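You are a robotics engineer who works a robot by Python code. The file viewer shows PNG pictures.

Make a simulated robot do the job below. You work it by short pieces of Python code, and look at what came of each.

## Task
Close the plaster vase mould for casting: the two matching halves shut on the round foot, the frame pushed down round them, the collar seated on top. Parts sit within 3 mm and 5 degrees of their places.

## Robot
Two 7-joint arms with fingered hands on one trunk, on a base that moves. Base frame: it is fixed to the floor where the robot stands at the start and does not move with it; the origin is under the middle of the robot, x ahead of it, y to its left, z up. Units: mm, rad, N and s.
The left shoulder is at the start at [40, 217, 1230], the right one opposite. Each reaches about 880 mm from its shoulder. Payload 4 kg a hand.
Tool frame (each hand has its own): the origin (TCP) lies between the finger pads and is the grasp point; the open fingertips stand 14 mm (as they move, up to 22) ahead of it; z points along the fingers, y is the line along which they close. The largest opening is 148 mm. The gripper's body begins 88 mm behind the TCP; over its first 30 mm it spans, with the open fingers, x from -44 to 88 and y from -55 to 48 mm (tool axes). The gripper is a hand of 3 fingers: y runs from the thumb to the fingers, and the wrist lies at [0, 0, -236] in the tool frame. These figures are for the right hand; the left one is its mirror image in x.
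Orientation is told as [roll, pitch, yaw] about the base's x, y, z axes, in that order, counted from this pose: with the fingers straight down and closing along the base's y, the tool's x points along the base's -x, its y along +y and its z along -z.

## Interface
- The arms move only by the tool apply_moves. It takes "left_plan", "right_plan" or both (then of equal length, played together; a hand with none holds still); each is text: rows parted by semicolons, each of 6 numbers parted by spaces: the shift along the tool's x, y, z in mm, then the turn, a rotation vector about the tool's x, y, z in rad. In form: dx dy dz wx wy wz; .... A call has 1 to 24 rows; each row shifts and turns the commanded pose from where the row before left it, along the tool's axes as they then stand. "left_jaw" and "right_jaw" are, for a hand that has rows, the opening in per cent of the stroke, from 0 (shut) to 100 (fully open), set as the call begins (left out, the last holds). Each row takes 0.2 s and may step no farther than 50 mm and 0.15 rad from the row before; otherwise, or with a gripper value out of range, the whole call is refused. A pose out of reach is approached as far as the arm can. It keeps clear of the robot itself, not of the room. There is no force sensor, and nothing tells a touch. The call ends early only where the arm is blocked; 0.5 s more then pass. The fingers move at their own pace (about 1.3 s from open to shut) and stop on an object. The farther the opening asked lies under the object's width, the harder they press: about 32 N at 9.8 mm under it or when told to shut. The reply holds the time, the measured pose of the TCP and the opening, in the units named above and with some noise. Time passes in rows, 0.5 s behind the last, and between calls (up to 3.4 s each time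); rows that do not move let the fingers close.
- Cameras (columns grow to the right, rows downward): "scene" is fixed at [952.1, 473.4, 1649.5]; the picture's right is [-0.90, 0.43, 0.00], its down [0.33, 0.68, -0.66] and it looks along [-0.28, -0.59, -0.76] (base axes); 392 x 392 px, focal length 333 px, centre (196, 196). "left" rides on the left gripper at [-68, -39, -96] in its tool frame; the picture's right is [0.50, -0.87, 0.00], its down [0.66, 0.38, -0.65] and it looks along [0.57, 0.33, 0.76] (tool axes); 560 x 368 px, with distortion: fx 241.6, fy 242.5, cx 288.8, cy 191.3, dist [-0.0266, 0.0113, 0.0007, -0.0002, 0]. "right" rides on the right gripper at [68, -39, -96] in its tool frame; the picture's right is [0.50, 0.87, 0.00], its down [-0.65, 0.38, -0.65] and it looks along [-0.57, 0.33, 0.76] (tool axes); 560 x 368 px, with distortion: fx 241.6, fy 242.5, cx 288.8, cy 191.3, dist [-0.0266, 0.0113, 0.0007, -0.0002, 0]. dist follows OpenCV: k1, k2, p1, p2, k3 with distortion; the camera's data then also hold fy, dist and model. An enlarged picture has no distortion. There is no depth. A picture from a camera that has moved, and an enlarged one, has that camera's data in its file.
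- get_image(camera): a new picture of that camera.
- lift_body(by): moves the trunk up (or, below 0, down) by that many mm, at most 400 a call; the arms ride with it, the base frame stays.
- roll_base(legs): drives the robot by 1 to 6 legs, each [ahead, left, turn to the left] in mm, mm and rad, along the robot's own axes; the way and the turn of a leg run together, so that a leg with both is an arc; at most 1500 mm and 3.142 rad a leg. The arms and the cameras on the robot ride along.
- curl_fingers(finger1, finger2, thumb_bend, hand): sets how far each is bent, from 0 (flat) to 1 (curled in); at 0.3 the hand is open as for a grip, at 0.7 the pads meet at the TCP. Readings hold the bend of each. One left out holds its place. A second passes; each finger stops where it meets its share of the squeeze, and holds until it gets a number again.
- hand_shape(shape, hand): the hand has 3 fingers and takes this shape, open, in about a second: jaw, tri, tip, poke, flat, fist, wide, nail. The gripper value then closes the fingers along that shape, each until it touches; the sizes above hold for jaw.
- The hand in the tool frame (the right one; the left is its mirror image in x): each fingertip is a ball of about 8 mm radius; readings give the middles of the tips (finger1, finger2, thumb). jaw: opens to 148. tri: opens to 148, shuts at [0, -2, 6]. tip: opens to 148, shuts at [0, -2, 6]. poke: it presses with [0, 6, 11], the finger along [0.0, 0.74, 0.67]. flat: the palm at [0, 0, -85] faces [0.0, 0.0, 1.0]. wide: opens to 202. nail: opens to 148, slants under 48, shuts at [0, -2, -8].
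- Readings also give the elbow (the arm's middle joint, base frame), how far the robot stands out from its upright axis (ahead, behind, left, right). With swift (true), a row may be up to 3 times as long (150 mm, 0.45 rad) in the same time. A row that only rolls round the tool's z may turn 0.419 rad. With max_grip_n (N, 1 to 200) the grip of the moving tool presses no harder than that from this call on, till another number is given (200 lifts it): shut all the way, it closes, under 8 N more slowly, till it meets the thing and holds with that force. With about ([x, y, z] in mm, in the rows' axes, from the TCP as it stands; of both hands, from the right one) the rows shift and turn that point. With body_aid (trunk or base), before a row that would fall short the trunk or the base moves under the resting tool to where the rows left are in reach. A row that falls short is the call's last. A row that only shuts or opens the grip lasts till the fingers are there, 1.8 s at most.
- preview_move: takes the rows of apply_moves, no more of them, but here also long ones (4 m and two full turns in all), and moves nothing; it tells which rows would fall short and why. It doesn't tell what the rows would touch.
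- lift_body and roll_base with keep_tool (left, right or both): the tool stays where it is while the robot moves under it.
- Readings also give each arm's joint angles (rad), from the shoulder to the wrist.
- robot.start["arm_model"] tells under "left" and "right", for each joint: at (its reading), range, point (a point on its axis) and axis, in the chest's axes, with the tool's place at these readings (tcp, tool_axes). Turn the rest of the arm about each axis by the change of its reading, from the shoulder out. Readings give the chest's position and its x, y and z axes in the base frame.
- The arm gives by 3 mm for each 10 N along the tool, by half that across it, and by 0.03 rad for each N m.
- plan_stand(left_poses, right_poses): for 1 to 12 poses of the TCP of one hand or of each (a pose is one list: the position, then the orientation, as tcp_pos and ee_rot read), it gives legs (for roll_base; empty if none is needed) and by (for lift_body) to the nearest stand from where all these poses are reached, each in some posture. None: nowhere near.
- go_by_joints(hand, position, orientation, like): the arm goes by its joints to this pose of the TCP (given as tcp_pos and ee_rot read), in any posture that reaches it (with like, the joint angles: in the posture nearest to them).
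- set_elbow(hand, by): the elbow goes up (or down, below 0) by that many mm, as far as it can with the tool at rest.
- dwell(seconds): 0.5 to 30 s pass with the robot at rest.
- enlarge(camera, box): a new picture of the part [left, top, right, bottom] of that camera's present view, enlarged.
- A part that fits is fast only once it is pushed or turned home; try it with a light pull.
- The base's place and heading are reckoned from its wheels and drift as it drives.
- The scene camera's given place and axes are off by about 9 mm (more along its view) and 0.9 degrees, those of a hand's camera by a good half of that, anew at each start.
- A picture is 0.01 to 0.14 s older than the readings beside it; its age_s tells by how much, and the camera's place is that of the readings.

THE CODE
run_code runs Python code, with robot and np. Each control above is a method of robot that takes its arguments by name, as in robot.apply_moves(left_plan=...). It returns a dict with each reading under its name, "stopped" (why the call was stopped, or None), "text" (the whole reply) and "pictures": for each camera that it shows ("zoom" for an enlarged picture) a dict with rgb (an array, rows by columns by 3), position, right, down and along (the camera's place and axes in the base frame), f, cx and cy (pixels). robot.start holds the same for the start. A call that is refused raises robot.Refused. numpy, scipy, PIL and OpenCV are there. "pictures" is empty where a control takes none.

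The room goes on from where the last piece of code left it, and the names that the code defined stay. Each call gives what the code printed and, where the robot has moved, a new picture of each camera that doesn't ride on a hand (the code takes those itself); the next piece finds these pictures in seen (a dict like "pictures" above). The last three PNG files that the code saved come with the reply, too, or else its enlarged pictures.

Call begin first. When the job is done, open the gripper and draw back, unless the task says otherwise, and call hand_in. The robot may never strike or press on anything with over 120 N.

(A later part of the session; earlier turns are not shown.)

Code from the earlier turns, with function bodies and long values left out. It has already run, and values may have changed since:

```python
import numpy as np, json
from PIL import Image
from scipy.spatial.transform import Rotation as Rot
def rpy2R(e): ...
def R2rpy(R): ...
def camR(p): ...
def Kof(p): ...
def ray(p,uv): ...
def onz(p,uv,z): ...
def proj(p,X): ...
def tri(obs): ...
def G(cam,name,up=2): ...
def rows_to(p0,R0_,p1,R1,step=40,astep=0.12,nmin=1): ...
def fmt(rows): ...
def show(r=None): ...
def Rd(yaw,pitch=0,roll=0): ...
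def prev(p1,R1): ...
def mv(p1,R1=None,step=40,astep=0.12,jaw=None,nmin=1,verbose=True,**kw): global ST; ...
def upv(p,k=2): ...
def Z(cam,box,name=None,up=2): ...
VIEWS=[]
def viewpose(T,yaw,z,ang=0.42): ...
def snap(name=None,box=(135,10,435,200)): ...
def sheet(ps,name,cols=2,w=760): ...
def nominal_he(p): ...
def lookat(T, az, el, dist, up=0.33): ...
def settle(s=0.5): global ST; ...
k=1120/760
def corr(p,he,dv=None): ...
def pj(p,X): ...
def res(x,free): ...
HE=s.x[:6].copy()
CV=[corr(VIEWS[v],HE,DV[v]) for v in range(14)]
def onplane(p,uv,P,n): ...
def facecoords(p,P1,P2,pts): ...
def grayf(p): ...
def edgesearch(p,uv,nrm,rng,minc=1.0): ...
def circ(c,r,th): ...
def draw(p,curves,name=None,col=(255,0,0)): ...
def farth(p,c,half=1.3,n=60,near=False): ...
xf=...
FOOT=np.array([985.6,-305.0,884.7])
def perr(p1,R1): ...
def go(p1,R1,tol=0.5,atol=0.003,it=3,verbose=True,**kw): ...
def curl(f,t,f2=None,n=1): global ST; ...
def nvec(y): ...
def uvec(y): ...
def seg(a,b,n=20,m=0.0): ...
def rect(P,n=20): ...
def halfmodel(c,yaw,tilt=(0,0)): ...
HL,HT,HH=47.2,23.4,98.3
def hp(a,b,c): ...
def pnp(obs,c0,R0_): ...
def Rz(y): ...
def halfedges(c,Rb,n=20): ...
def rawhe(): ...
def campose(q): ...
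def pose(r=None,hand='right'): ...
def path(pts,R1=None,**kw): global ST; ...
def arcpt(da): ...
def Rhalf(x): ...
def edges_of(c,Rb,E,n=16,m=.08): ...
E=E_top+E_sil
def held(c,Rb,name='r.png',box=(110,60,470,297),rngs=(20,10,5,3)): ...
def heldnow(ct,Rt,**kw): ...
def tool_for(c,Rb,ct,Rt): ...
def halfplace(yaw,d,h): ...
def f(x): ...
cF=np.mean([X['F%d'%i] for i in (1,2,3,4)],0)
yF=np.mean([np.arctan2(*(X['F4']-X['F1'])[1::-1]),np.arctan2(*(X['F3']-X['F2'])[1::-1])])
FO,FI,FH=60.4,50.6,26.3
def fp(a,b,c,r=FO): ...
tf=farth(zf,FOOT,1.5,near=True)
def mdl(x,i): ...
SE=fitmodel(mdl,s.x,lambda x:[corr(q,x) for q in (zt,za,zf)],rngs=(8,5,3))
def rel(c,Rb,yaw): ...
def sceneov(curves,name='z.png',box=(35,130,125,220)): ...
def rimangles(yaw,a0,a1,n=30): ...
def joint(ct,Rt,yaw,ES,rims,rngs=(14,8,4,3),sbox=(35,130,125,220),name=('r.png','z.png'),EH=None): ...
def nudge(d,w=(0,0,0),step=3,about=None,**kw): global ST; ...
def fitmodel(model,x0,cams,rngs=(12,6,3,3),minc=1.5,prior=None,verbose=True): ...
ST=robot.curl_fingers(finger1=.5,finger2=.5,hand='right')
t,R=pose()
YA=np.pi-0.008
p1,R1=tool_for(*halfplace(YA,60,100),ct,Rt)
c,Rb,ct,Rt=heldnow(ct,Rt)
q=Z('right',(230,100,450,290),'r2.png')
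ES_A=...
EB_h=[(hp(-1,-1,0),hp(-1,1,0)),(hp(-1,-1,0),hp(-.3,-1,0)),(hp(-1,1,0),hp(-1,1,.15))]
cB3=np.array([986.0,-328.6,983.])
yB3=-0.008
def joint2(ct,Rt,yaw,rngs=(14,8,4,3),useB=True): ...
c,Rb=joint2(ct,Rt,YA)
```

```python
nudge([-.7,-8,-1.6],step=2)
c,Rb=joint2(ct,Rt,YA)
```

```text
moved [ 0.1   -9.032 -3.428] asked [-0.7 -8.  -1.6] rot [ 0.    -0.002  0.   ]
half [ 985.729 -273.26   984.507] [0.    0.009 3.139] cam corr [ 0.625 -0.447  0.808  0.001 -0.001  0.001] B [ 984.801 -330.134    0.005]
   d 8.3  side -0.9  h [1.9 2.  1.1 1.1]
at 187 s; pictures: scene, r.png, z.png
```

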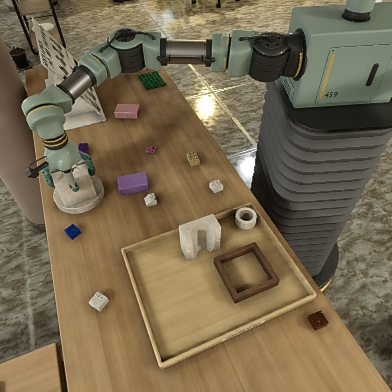

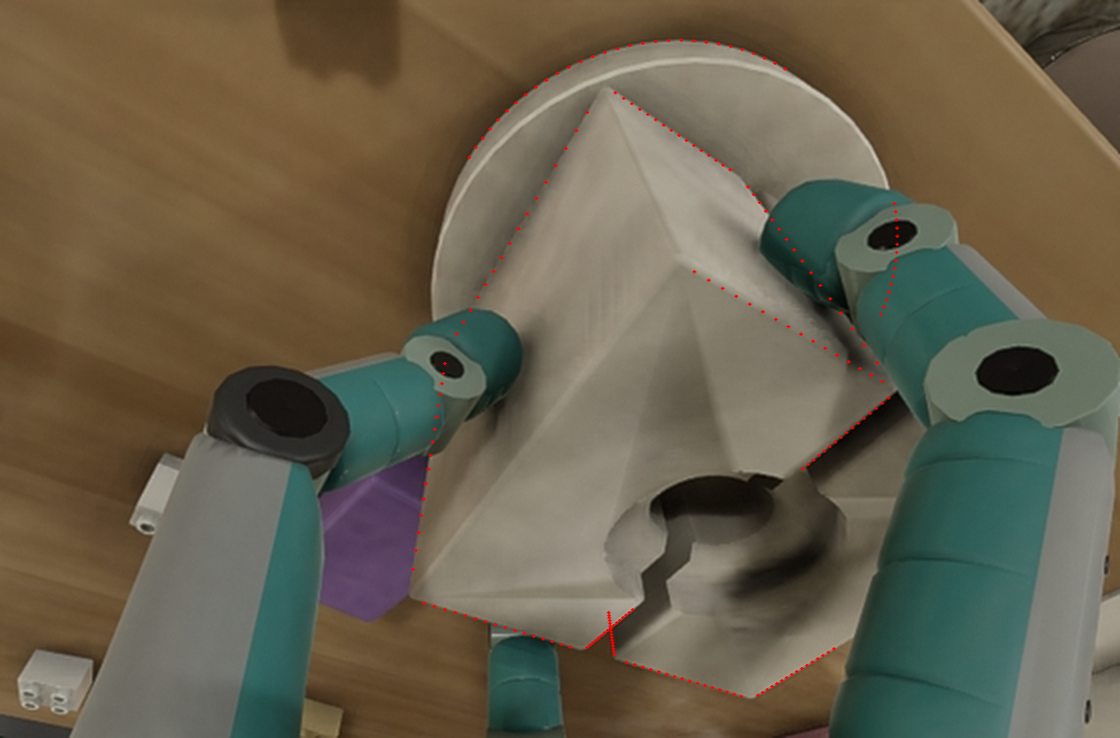

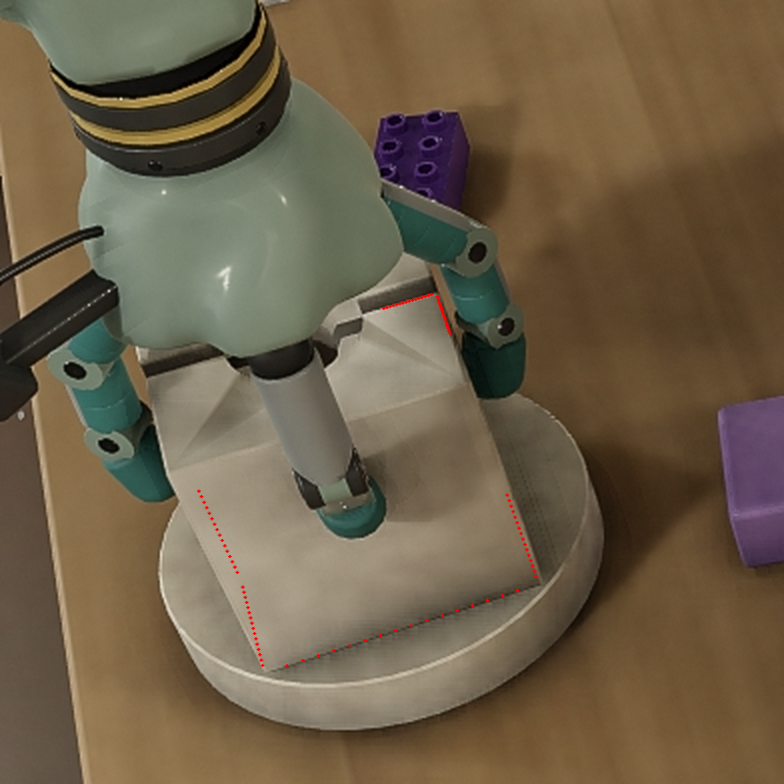

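```python
nudge([-.7,-6,-.8],step=1.5)
EB_h=EB_h[:2]
c,Rb=joint2(ct,Rt,YA)
Z('right',(260,160,420,280),'r2.png');
```

```text
moved [-1.783 -4.75   1.72 ] asked [-0.7 -6.  -0.8] rot [-0.002 -0.001  0.001]
half [ 985.013 -278.129  984.83 ] [ 0.001  0.01  -3.136] cam corr [ 1.536 -0.757 -0.854  0.001 -0.001  0.001] B [ 984.205 -330.556    0.003]
   d 3.4  side -0.5  h [2.3 2.3 1.3 1.4]
at 189 s; pictures: scene, r.png, z.png, r2.png
```

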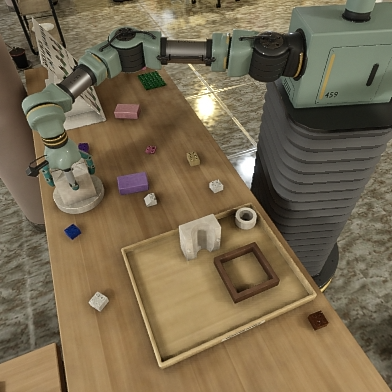

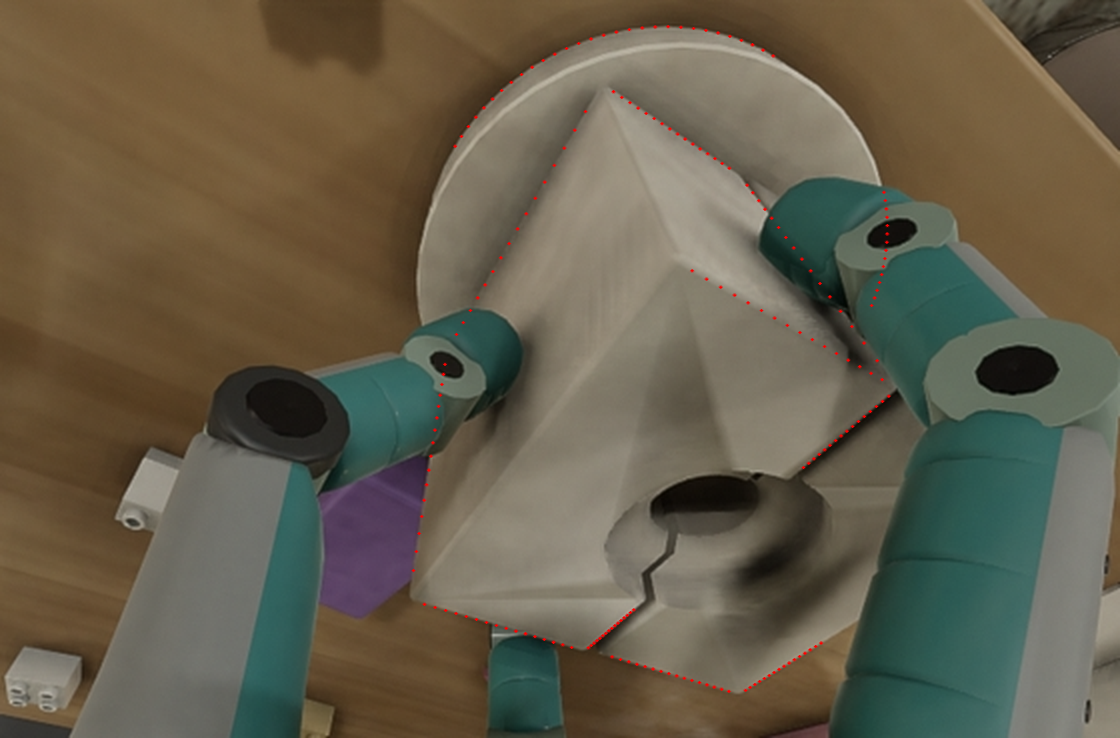

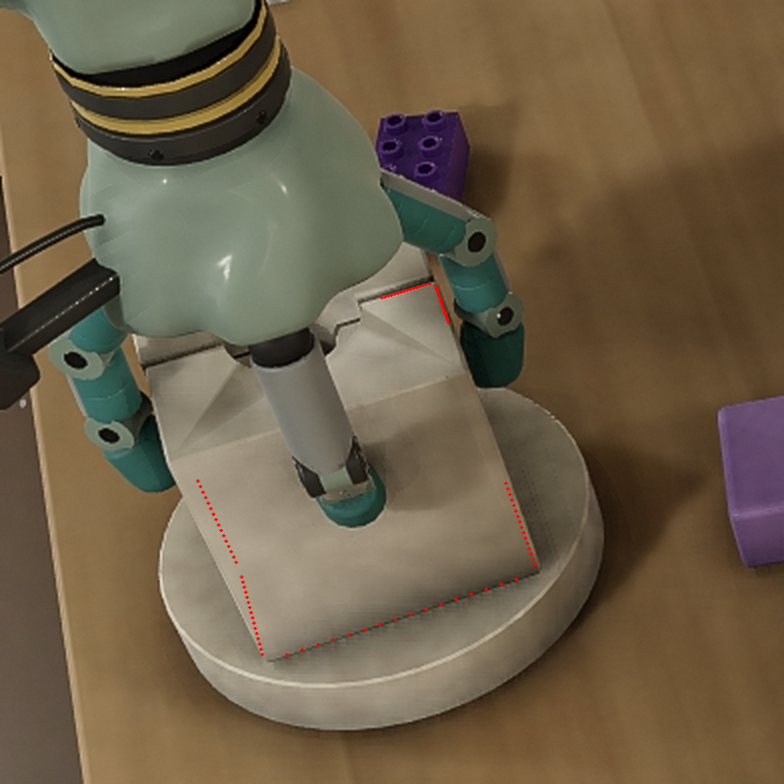

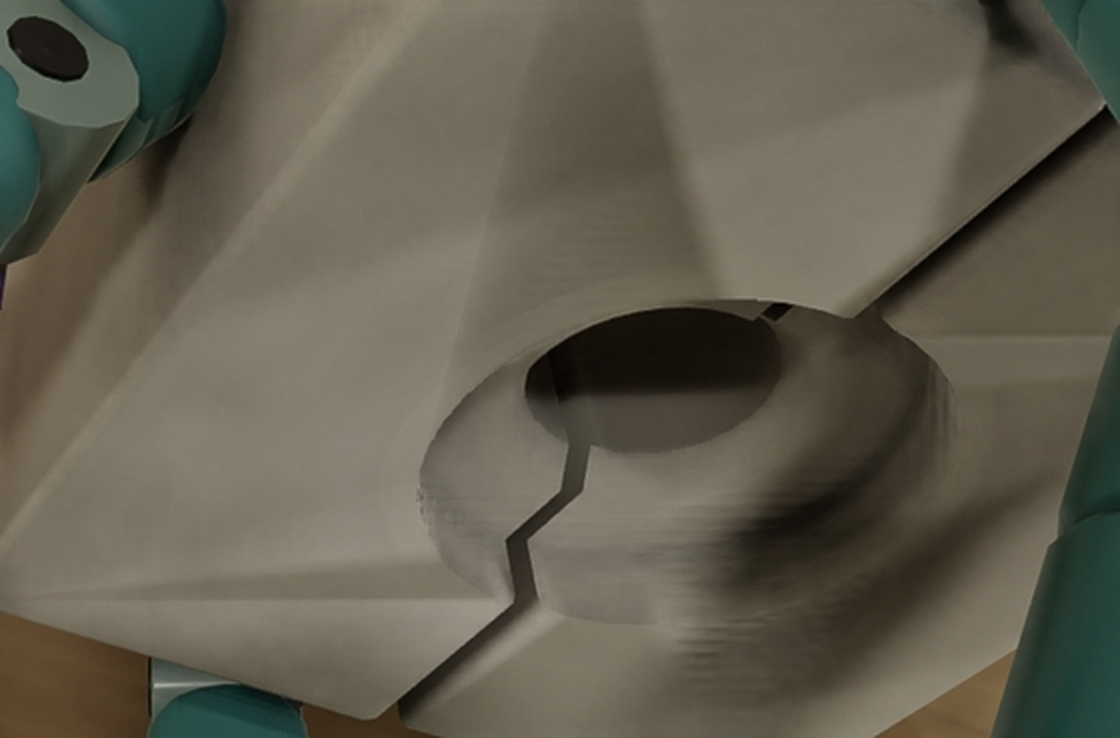

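```python
nudge([0,-2.6,-.8],step=1)
Z('right',(110,30,490,310),'r.png');Z('right',(260,160,420,280),'r2.png');
sceneov([circ(xf[:3],xf[3],tf)]); print(ST['right_fingertips'])
```

```text
moved [ 1.957 -2.838  0.276] asked [ 0.  -2.6 -0.8] rot [ 0.001  0.001 -0.   ]
[[53.9, 28.2, 5.7], [-53.5, 28.9, 6.6], [0.5, -11.1, 5.9]]
at 190 s; pictures: scene, r.png, r2.png, z.png
```

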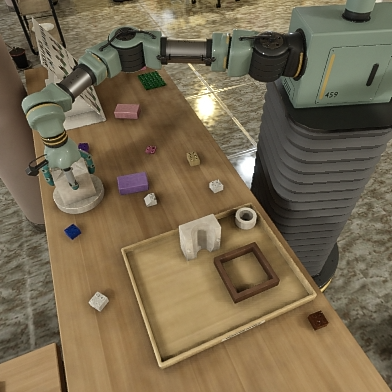

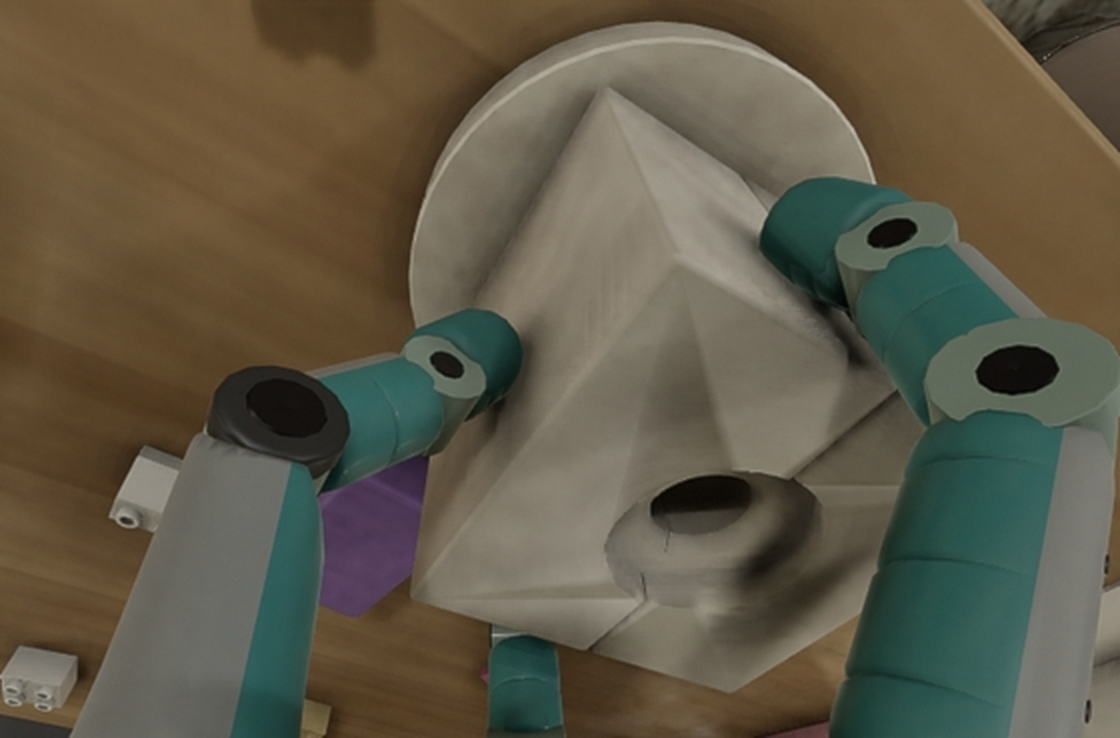

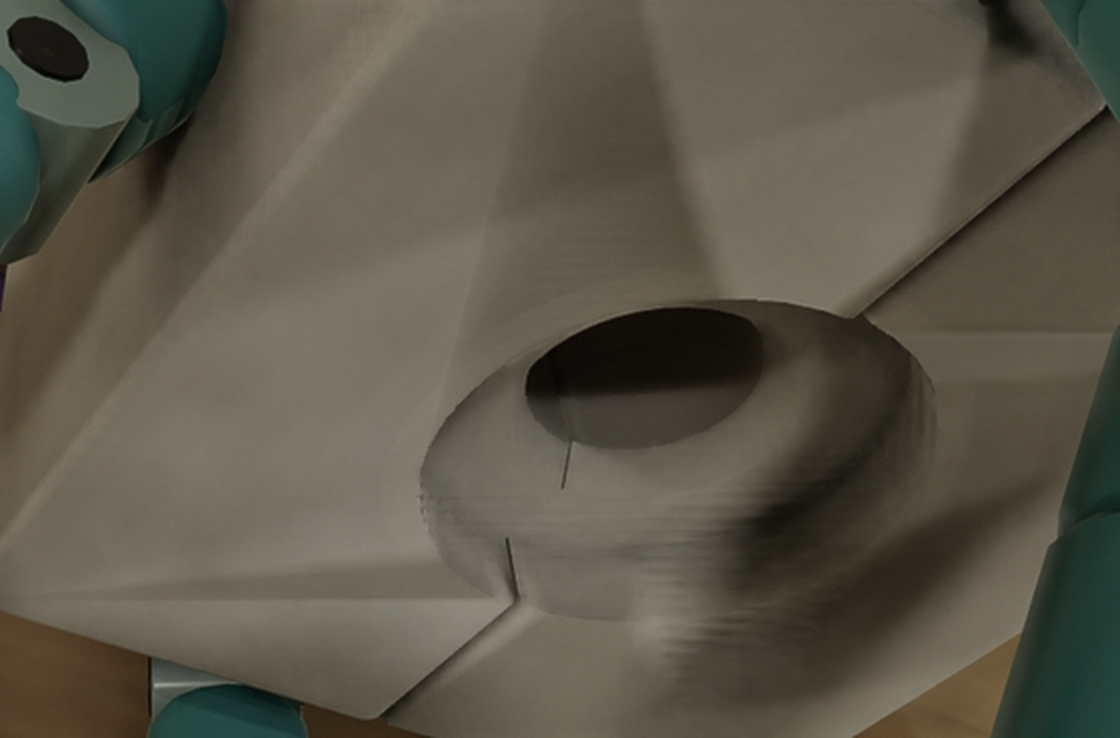

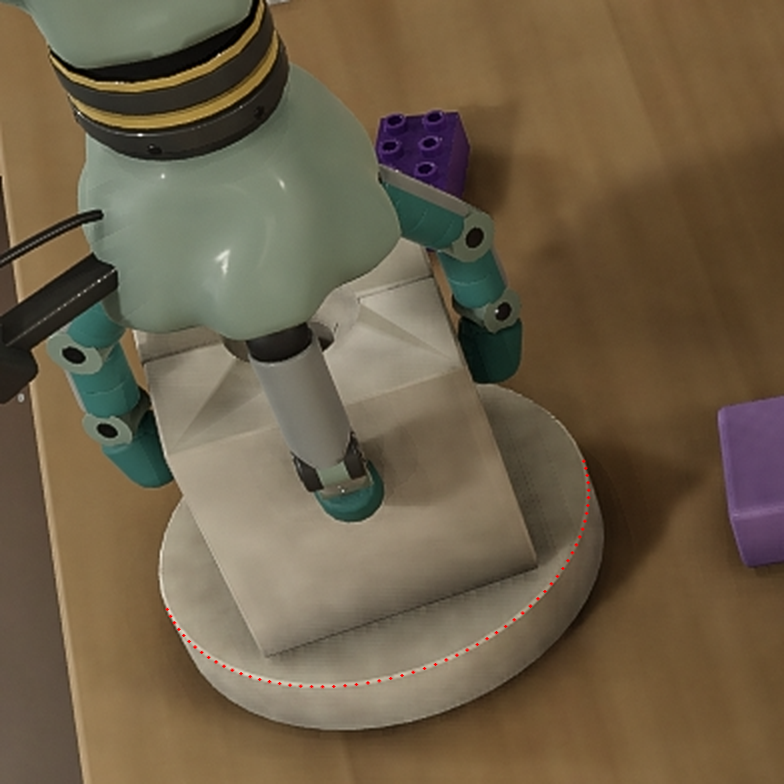

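```python
curl(.33,.62)
Z('right',(110,30,490,310),'r.png')
t,R=pose()
mv(t+[0,3,60],R,step=10); settle()
curl(.3,.3,n=2)
MT=FOOT+[0,0,HH]
n0=len(VIEWS)
mv(*viewpose(MT,np.pi-0.52,1075,0.42),astep=.14); settle(); snap()
zq=Z('right',[215,40,355,160],'r2.png')
sceneov([circ(xf[:3],xf[3],tf)]);
Image.fromarray(VIEWS[-1]['rgb']).save('r.png')
```

```text
bend [0.33, 0.33, 0.62] tips [[66.0, 38.0, 5.6], [-65.3, 38.2, 6.3], [-0.2, -23.5, 6.4]] stop None
t 194.1 pos [985.4, -259.8, 1022.0] rot [0.008, 0.004, 3.137] w 75.1 q [1.178, 1.813, -1.227, 1.152, -2.094, 1.909, -1.609] el [730.3, -384.4, 1257.0] stop None
bend [0.3, 0.3, 0.3] tips [[70.8, 41.3, 6.6], [-70.9, 41.5, 6.2], [0.7, -81.7, 6.2]] stop None
t 198.4 pos [992.6, -304.9, 1074.4] rot [-0.001, 0.0, 2.621] w 127.4 q [1.073, 1.848, -1.004, 1.004, -2.231, 2.115, -1.361] el [725.9, -390.9, 1268.9] stop None
at 199 s; pictures: scene, r2.png, z.png, r.png
```

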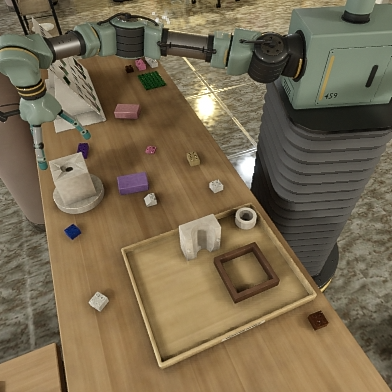

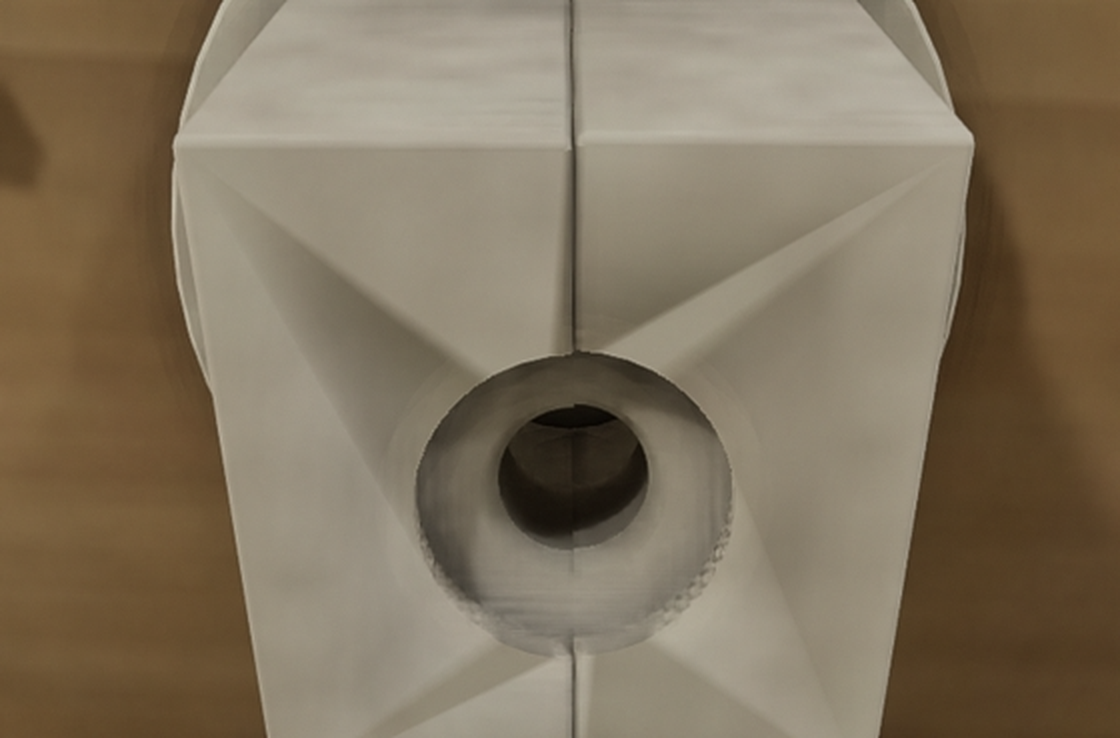

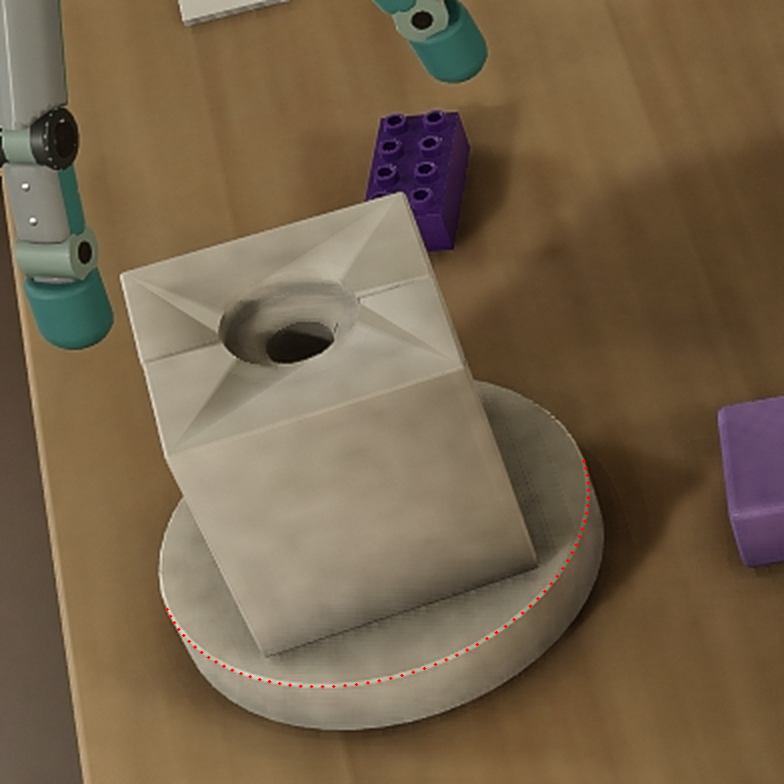

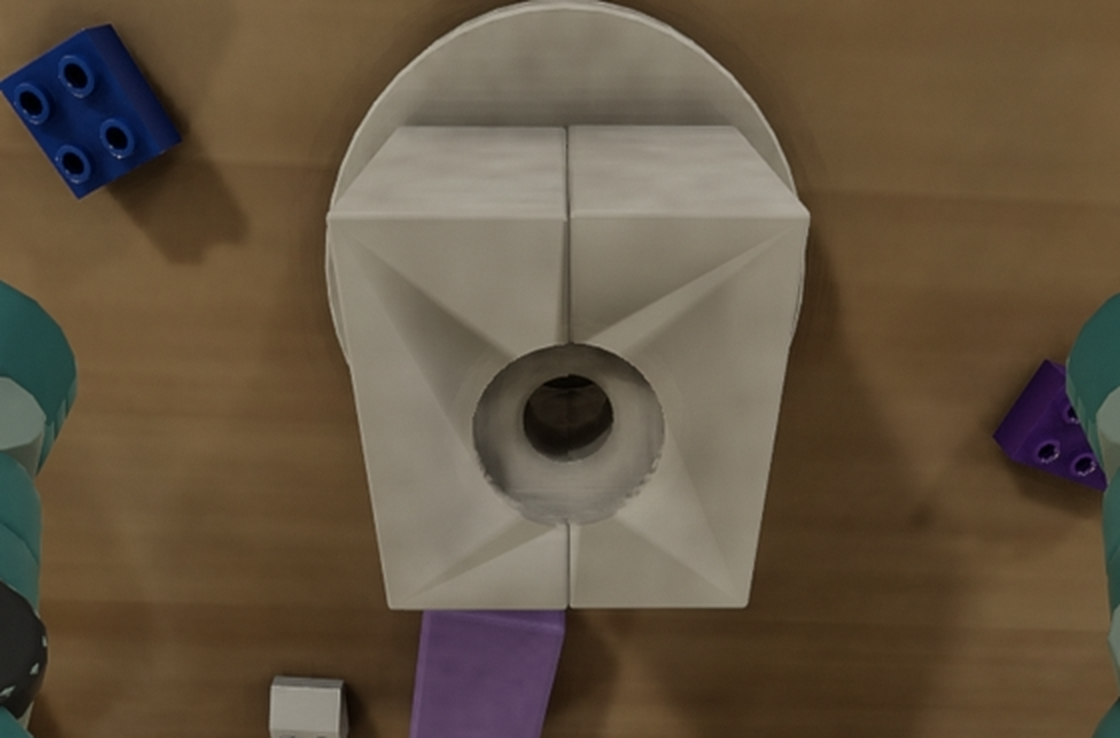

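```python
def bp(a,b,c): return np.array([a*47.3,b*47.1,-c*HH])
EM=[(bp(-1,-1,0),bp(1,-1,0)),(bp(-1,1,0),bp(1,1,0)),(bp(-1,-1,0),bp(-1,1,0)),(bp(1,-1,1),bp(1,1,1))]
p=corr(VIEWS[-1],HE); qs=corr(Z('scene',(35,130,125,220)),SE)
ESM=[(bp(-1,-1,0),bp(1,-1,0)),(bp(1,-1,0),bp(1,1,0)),(bp(-1,1,1),bp(1,1,1)),(bp(1,1,0),bp(1,1,1)),(bp(-1,1,0),bp(-1,1,1))]
ta=rimangles(0,-50,50)
def mdl(x,i):
    if i==0:
        a,b=edges_of(x[:3],Rz(x[3]),EM); return np.vstack([a,circ([*FOOT[:2],861],75,ta)]),np.vstack([b,circ([*FOOT[:2],861],75,ta+.01)])
    return edges_of(x[:3],Rz(x[3]),ESM)
v=VIEWS[-1]; grayf(v)
x=fitmodel(mdl,np.r_[MT,0,np.zeros(6)],lambda x:[corr(v,HE,x[4:]),qs],rngs=(14,8,4,3),prior=lambda x:np.r_[x[4:7]/1,x[7:]/.001])
cM,yM=x[:3].copy(),x[3]
# frame inner walls
print('inner bottom',[onz(CV[11],uv,866).round(1) for uv in [(165,470),(412,492)]],[onz(CV[9],uv,866).round(1) for uv in [(400,580),(576,541)]])
print('inner top',[onz(CV[9],uv,892.3).round(1) for uv in [(365,626),(587,570),(512,330),(247,411)]])
g=G('right','r.png'); 
HEp=corr(g,HE); t,R=campose(g)
def intool(uv,P,n):
    o,d=ray(HEp,uv); o=R.T@(o-t); d=R.T@d; return o+d*((P-o)@n)/(d@n)
for nm,uv in [('th mid',(222,346)),('th dist',(243,223))]: print(nm,[intool(uv,np.array([w,0,0.]),np.array([1.,0,0])).round(1) for w in (9,11,13)])
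nn=np.array([.5,-.866,0]); rr=np.array([.866,.5,0])
for nm,uv in [('f mid',(940,344)),('f dist',(908,223))]: print(nm,[(round(intool(uv,nn*w,nn)@rr,1),round(intool(uv,nn*w,nn)[2],1)) for w in (9,11,13)])
Z('scene',[0,60,110,190],'z.png');
```

```text
fit [ 985.868 -304.397  985.578    0.003    0.303    0.939   -0.501    0.      -0.001    0.   ] n 146 med 0.6
inner bottom [array([603.8, 211.4, 866. ]), array([606.6, 112.1, 866. ])] [array([610.4, 195.9, 866. ]), array([604.9, 114. , 866. ])]
inner top [array([608.2, 209.6, 892.3]), array([605.4, 109.4, 892.3]), array([706.3, 104.9, 892.3]), array([709.1, 206.5, 892.3])]
th mid [array([  9. , -66.2, -46.5]), array([ 11. , -65.4, -48.4]), array([ 13. , -64.7, -50.2])]
th dist [array([  9. , -78. , -15.7]), array([ 11. , -76.8, -18.6]), array([ 13. , -75.7, -21.4])]
f mid [(np.float64(66.5), np.float64(-47.1)), (np.float64(65.7), np.float64(-48.9)), (np.float64(64.8), np.float64(-50.7))]
f dist [(np.float64(77.5), np.float64(-16.0)), (np.float64(76.3), np.float64(-18.7)), (np.float64(75.2), np.float64(-21.5))]
at 199 s; pictures: r.png, z.png
```

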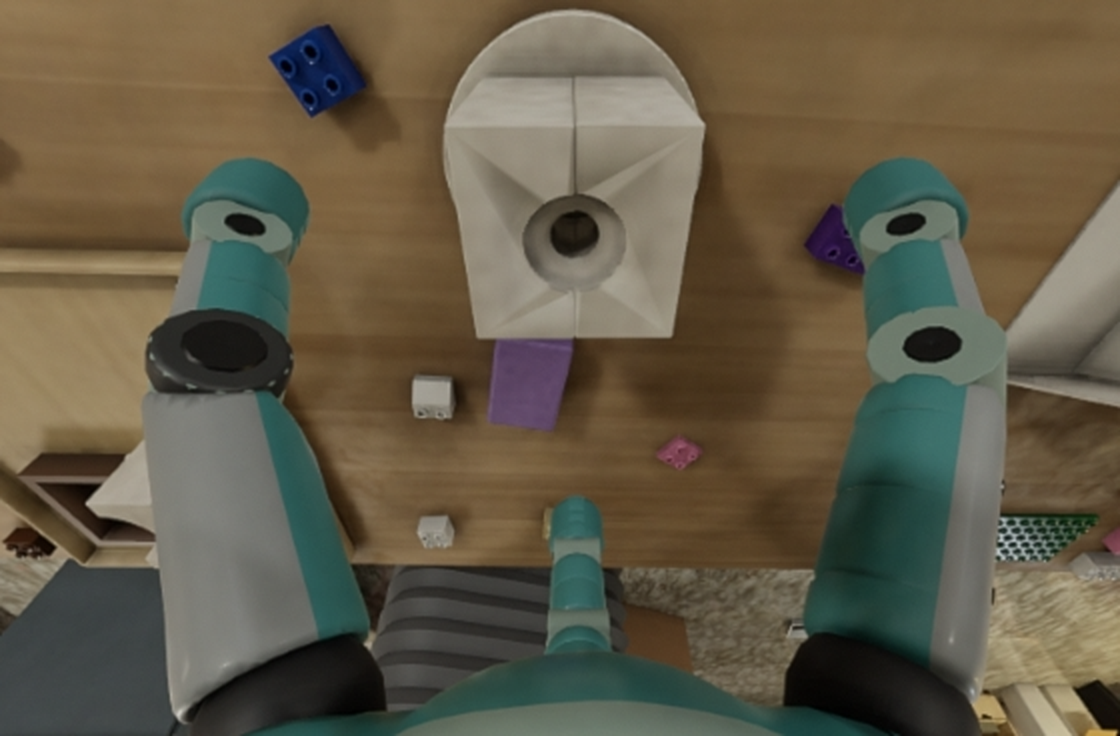

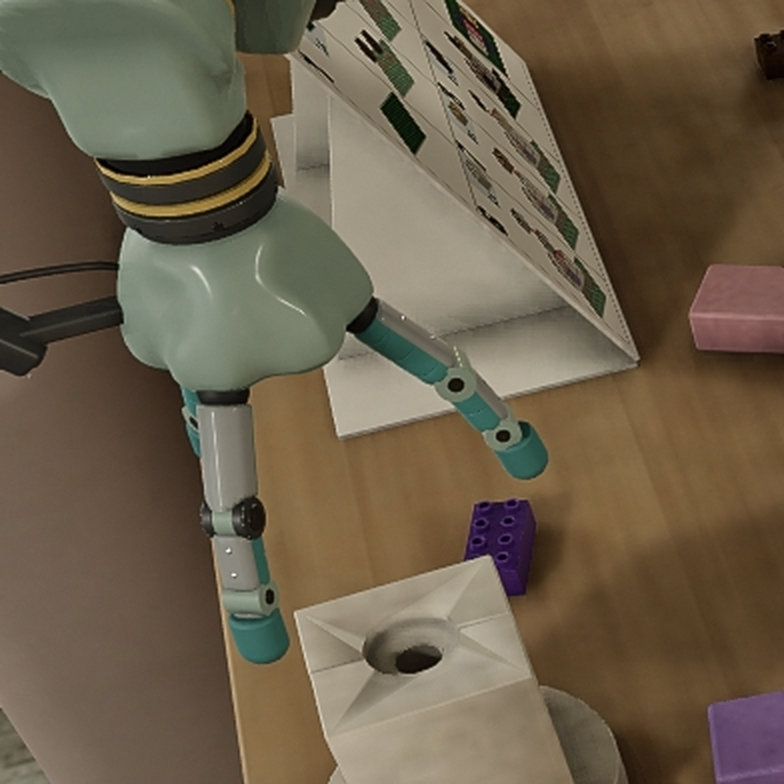

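```python
mv([900,-100,1090],Rd(2.0),astep=.14)
mv([720,140,1070],Rd(1.545),astep=.14)
ims=[]
for b in (0.7,0.74,0.78,0.82,0.9):
    curl(.3,b,n=2); ims.append(G('right','r.png'))
sheet(ims[1:],'s.png')
```

```text
t 200.7 pos [900.0, -96.3, 1091.4] rot [-0.009, 0.0, 2.0] w 127.2 q [1.162, 1.625, -0.852, 1.534, -2.468, 2.388, -0.197] el [757.7, -329.6, 1242.4] stop None
t 202.9 pos [717.2, 139.8, 1068.6] rot [0.001, 0.01, 1.54] w 127.2 q [1.44, 1.058, -1.164, 1.731, -2.492, 2.393, 1.002] el [766.0, -126.6, 1228.2] stop None
bend [0.3, 0.3, 0.7] tips [[70.8, 41.3, 6.6], [-70.9, 41.5, 6.2], [0.2, -7.8, 6.9]] stop None
bend [0.3, 0.3, 0.74] tips [[70.8, 41.3, 6.6], [-70.9, 41.5, 6.2], [0.6, -1.3, 1.8]] stop None
bend [0.3, 0.3, 0.79] tips [[70.8, 41.3, 6.6], [-70.9, 41.5, 6.2], [-0.5, 6.0, -2.5]] stop None
bend [0.3, 0.3, 0.82] tips [[70.8, 41.3, 6.6], [-70.9, 41.5, 6.2], [-0.1, 11.8, -8.9]] stop None
bend [0.3, 0.3, 0.94] tips [[70.8, 41.3, 6.6], [-70.9, 41.5, 6.2], [0.0, 21.6, -27.0]] stop None
at 213 s; pictures: scene, r.png, s.png
```

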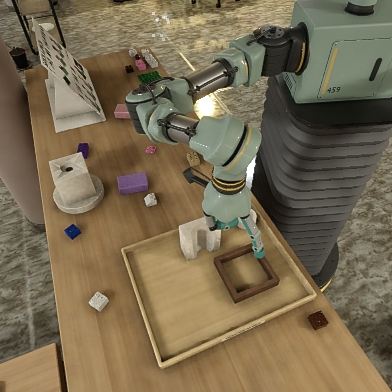

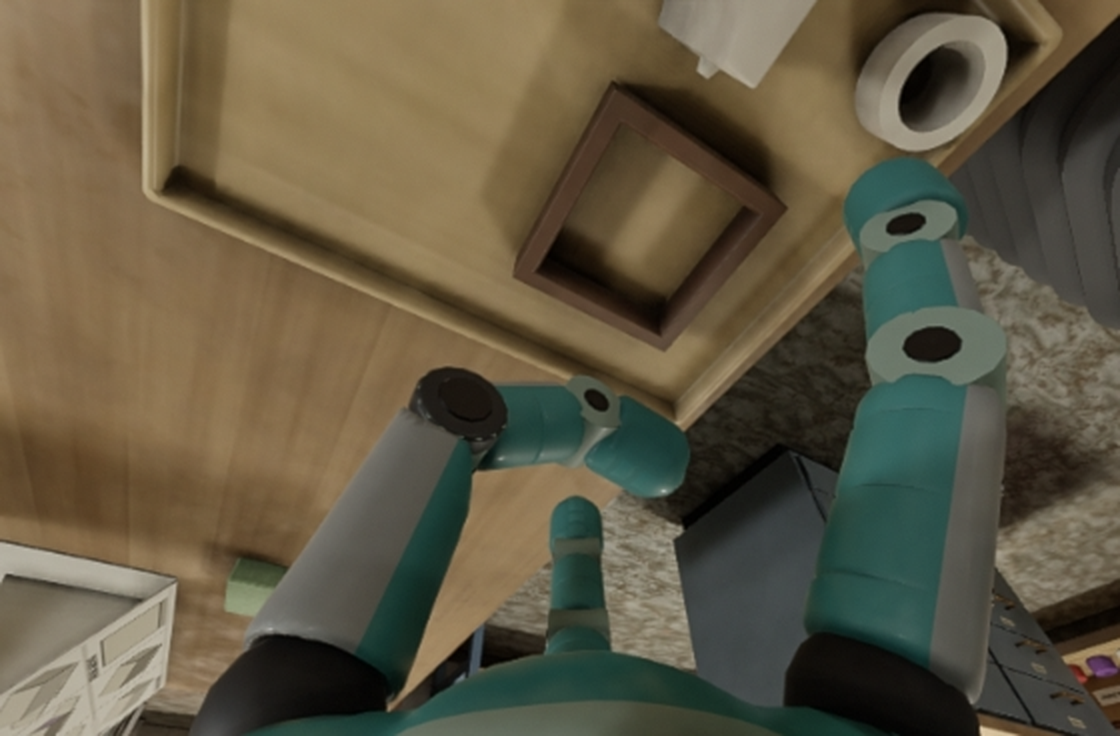

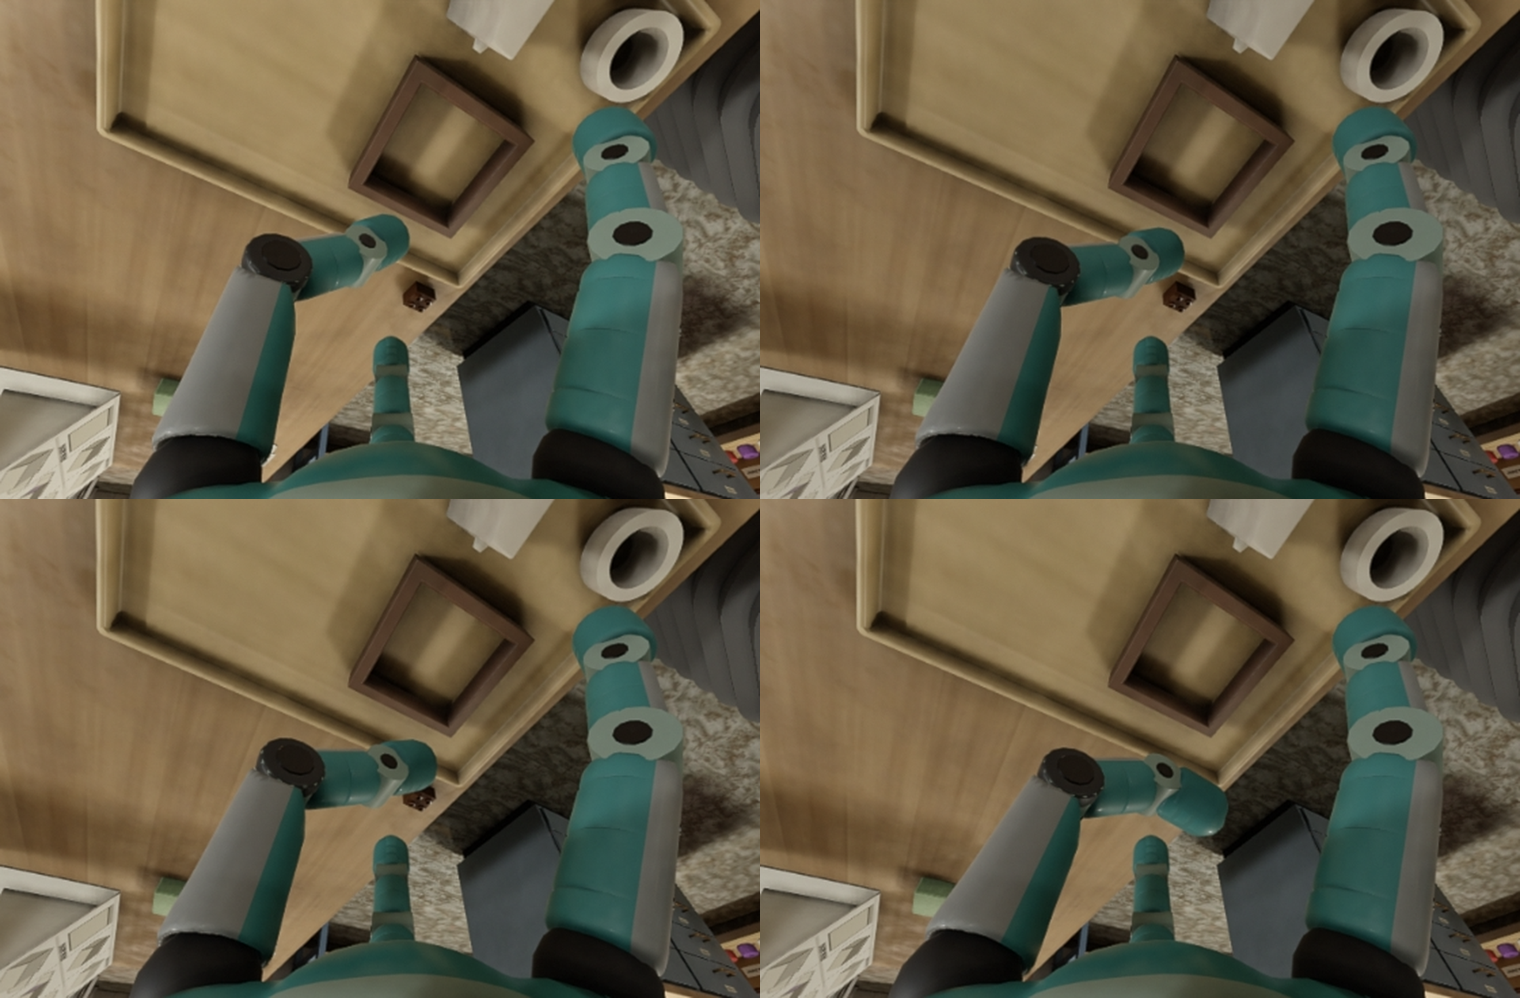

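```python
g=ims[2]; HEp=corr(g,HE); t,R=campose(g)
for gi,(a,b) in zip((1,2,3),[((280,255),(367,241)),((289,257),(380,253)),((291,262),(389,262))]):
    print(gi,intool(np.array(a)*k,np.array([9.,0,0]),np.array([1.,0,0])).round(1),intool(np.array(b)*k,np.array([9.,0,0]),np.array([1.,0,0])).round(1))
def boxdist(P,lo,hi): return np.linalg.norm(np.maximum(np.maximum(lo-P,P-hi),0),axis=1)
def fingerline(defl=3.5):
    pts=np.array([[39,-94],[64,-47],[74,-17],[77,6]]); L=[]
    for (r,z) in pts: L.append([r*.866,r*.5-defl*(z+94)/100,z])
    return np.vstack([seg(L[i],L[i+1],20) for i in range(3)])
F=fingerline(); tip=F[-1]
for al in (10,15,20,25,30):
    a=np.radians(al); out=[]
    for back in (15,18,21,24,28):     # fingertips this far in front of the frame's near face
        h=(tip[2]-F[:,2])*np.cos(a)+(F[:,1]-tip[1])*np.sin(a); s=(F[:,1]-tip[1])*np.cos(a)-(tip[2]-F[:,2])*np.sin(a)
        P=np.c_[F[:,0],-60.4+back+s,16+h]
        out.append(round(boxdist(P,np.array([-47.3,-47.3,0]),np.array([47.3,47.3,98.5])).min(),1))
    th_=[(round((tip[1]-y)*np.cos(a)+(6-z)*np.sin(a)-7,1),round((6-z)*np.cos(a)+(y-tip[1])*np.sin(a),1)) for y,z in [(-1.3,1.8),(6,-2.5),(9,-5.5),(11.8,-8.9),(15,-13)]]
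    print(al,[float(o) for o in out],'thumb back,h',[(float(a),float(b)) for a,b in th_])
```

```text
1 [  9.  -39.6 -37.7] [  9.  -15.1 -15.9]
2 [  9.  -37.3 -37.1] [  9.  -10.  -19.2]
3 [  9.  -36.4 -38.6] [  9.   -6.6 -21.8]
10 [14.1, 12.0, 9.8, 7.5, 4.5] thumb back,h [(29.5, -2.2), (23.0, 3.3), (20.6, 6.8), (18.4, 10.6), (16.0, 15.2)]
15 [16.3, 14.5, 12.7, 10.9, 8.2] thumb back,h [(29.2, -5.3), (23.2, 0.7), (21.1, 4.4), (19.3, 8.4), (17.2, 13.2)]
20 [17.8, 16.2, 14.6, 13.0, 10.9] thumb back,h [(28.5, -8.5), (23.2, -1.9), (21.4, 1.9), (19.9, 6.1), (18.3, 11.0)]
25 [18.3, 17.4, 16.0, 14.6, 12.7] thumb back,h [(27.7, -11.5), (22.9, -4.6), (21.4, -0.6), (20.3, 3.7), (19.2, 8.8)]
30 [18.6, 17.9, 17.0, 15.7, 14.0] thumb back,h [(26.5, -14.5), (22.4, -7.1), (21.3, -3.0), (20.5, 1.3), (19.8, 6.5)]
at 213 s; pictures: none, as the robot has not moved
```

```python
print('C pegs',tri([(CV[9],(562,80)),(CV[11],(592,229))]),tri([(CV[9],(634,372)),(CV[11],(540,461))]))
AL=np.radians(28)
def fgrasp(cF,psi,back=23.4,dz=-11):
    R=Rd(psi)@Rot.from_rotvec([-AL,0,0]).as_matrix()
    tm=cF+nvec(psi)*(-FO+back)+[0,0,dz]
    return tm-R@np.array([0,38.4,6]),R
psi=np.pi/2+yF
pF,RF=fgrasp(cF,psi); print(pF,R2rpy(RF))
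curl(.26,.82)
prev(pF,RF)
mv(pF-nvec(psi)*18+[0,0,130],RF,astep=.1); settle()
mv(pF-nvec(psi)*18+[0,0,45],RF,step=15); settle()
def frameedges(c,Rb,n=25):
    L=[]
    for r in (FO,FI):
        L.append(rect([c+Rb@fp(a,b,0,r) for a,b in((-1,-1),(-1,1),(1,1),(1,-1))],n))
    L.append(rect([c+Rb@fp(a,b,1) for a,b in((-1,-1),(-1,1),(1,1),(1,-1))],n))
    return L
p=corr(Z('right',[110,0,470,237]),HE); draw(p,frameedges(cF,Rz(psi)),'r.png')
prev(*fgrasp(np.r_[cM[:2],912.],np.pi))
Z('scene',[130,180,300,330],'z.png');
```

```text
C pegs (array([770.91 ,  65.941, 918.462]), [0.6, 0.6]) (array([688.834,  67.996, 917.308]), [0.1, 0.1])
[731.591 155.234 868.626] [0.489 0.    1.545]
bend [0.26, 0.26, 0.82] tips [[75.2, 43.4, 3.6], [-74.6, 42.9, 3.7], [0.0, 11.4, -8.6]] stop None
every row is in reach
right fingertips at the last pose, as now bent (base frame): [[691.0, 82.0, 885.0], [695.0, 232.0, 886.0], [726.0, 156.0, 881.0]]
t 216.5 pos [751.0, 154.4, 998.7] rot [0.491, -0.01, 1.543] w 67.6 q [1.26, 1.004, -1.07, 1.155, -2.142, 2.253, 0.614] el [756.4, -114.1, 1176.4] stop None
t 218.8 pos [750.9, 154.0, 912.7] rot [0.488, 0.0, 1.546] w 67.6 q [1.091, 0.958, -1.035, 1.087, -2.1, 2.073, 0.621] el [750.8, -112.1, 1138.0] stop None
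every row is in reach
right fingertips at the last pose, as now bent (base frame): [[1060.0, -271.0, 907.0], [910.0, -271.0, 907.0], [985.0, -238.0, 903.0]]
at 219 s; pictures: scene, r.png, z.png
```

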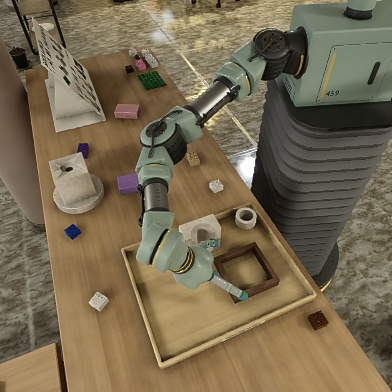

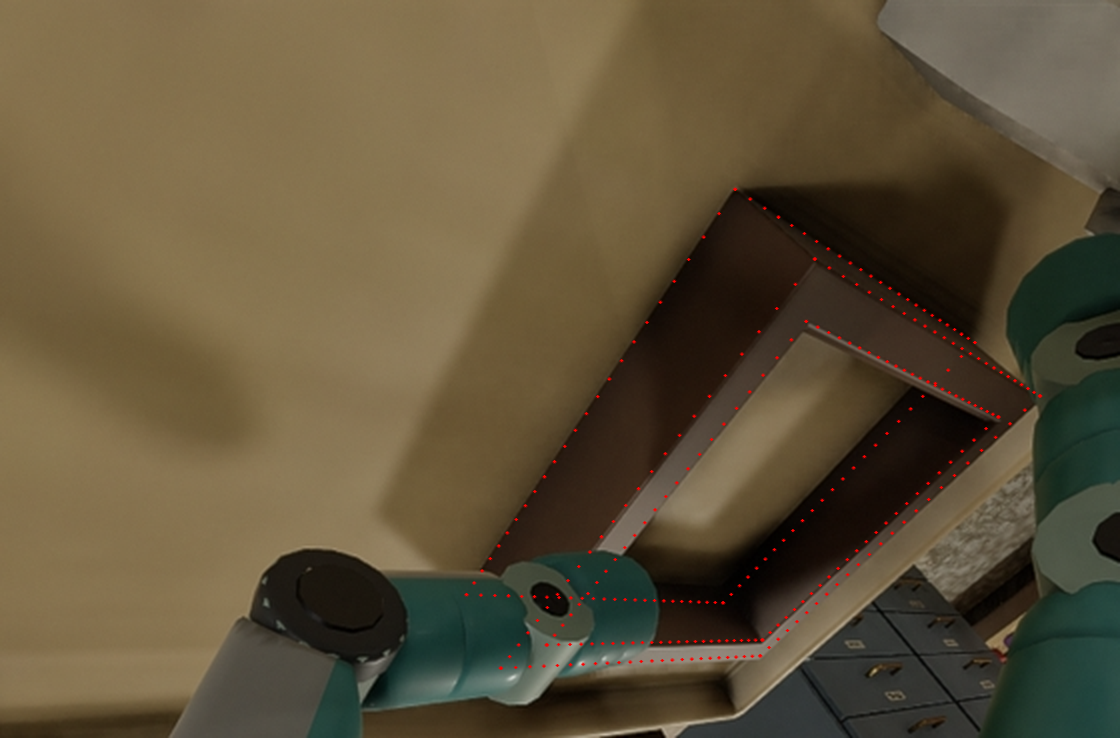

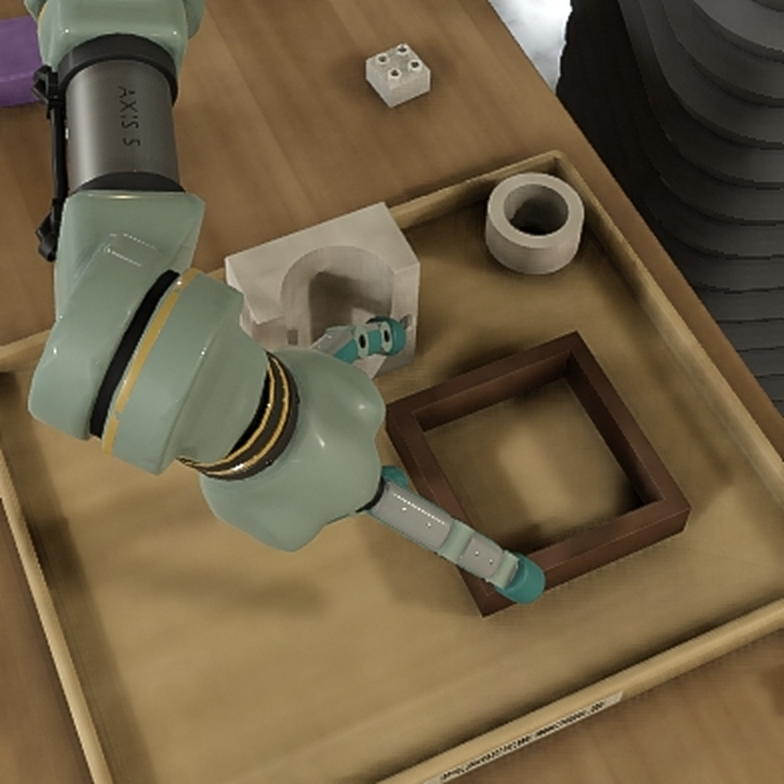

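```python
mv(pF-nvec(psi)*18+[0,0,1],RF,step=8); settle()
mv(pF-nvec(psi)*4+[0,0,.5],RF,step=4); settle()
EFH=[(fp(-1,-1,1),fp(.4,-1,1)),(fp(-1,-1,0),fp(.4,-1,0)),(fp(-1,-1,0,FI),fp(.4,-1,0,FI)),(fp(-1,1,0),fp(1,1,0)),(fp(-1,1,0,FI),fp(1,1,0,FI)),(fp(1,0,0),fp(1,1,0)),(fp(-1,-1,0,FI),fp(-1,1,0,FI)),(fp(-1,-1,0),fp(-1,-1,1))]
def heldF(c,Rb,name='r.png',box=(170,70,490,280),rngs=(14,8,4,3)):
    q=Z('right',box); p=corr(q,HE); t,R=campose(q)
    x=fitmodel(lambda x,i:edges_of(x[:3],Rb@Rot.from_rotvec(x[3:]).as_matrix(),EFH),np.r_[c,0,0,0],[p],rngs=rngs,prior=lambda x:np.r_[(x[:3]-c)/3,x[3:]/.03],verbose=False)
    c=x[:3];Rb=Rb@Rot.from_rotvec(x[3:]).as_matrix()
    print('frame c',c,'rpy',Rot.from_matrix(Rb).as_euler('xyz'),'tips in frame',[(Rb.T@(t+R@np.array(q)-c)).round(1) for q in ST['right_fingertips']])
    draw(p,frameedges(c,Rb),name); return c,Rb,R.T@(c-t),R.T@Rb
c,Rb,ct,Rt=heldF(cF,Rz(psi))
Z('scene',[160,200,300,330],'z.png');
```

```text
t 220.9 pos [749.9, 154.0, 870.5] rot [0.488, 0.0, 1.546] w 67.6 q [1.023, 0.916, -1.026, 1.012, -2.084, 1.988, 0.6] el [741.5, -106.7, 1114.9] stop None
t 222.5 pos [736.9, 153.6, 868.5] rot [0.492, 0.006, 1.544] w 67.6 q [1.0, 0.922, -1.014, 1.075, -2.08, 1.976, 0.658] el [742.1, -107.6, 1114.0] stop None
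frame c [662.366 156.66  893.335] rpy [-0.006  0.005  1.551] tips in frame [array([-75.4, -34.6,  -8.5]), array([ 74.3, -35.8,  -9.3]), array([ -0.4, -68.9, -13.4])]
at 223 s; pictures: scene, r.png, z.png
```

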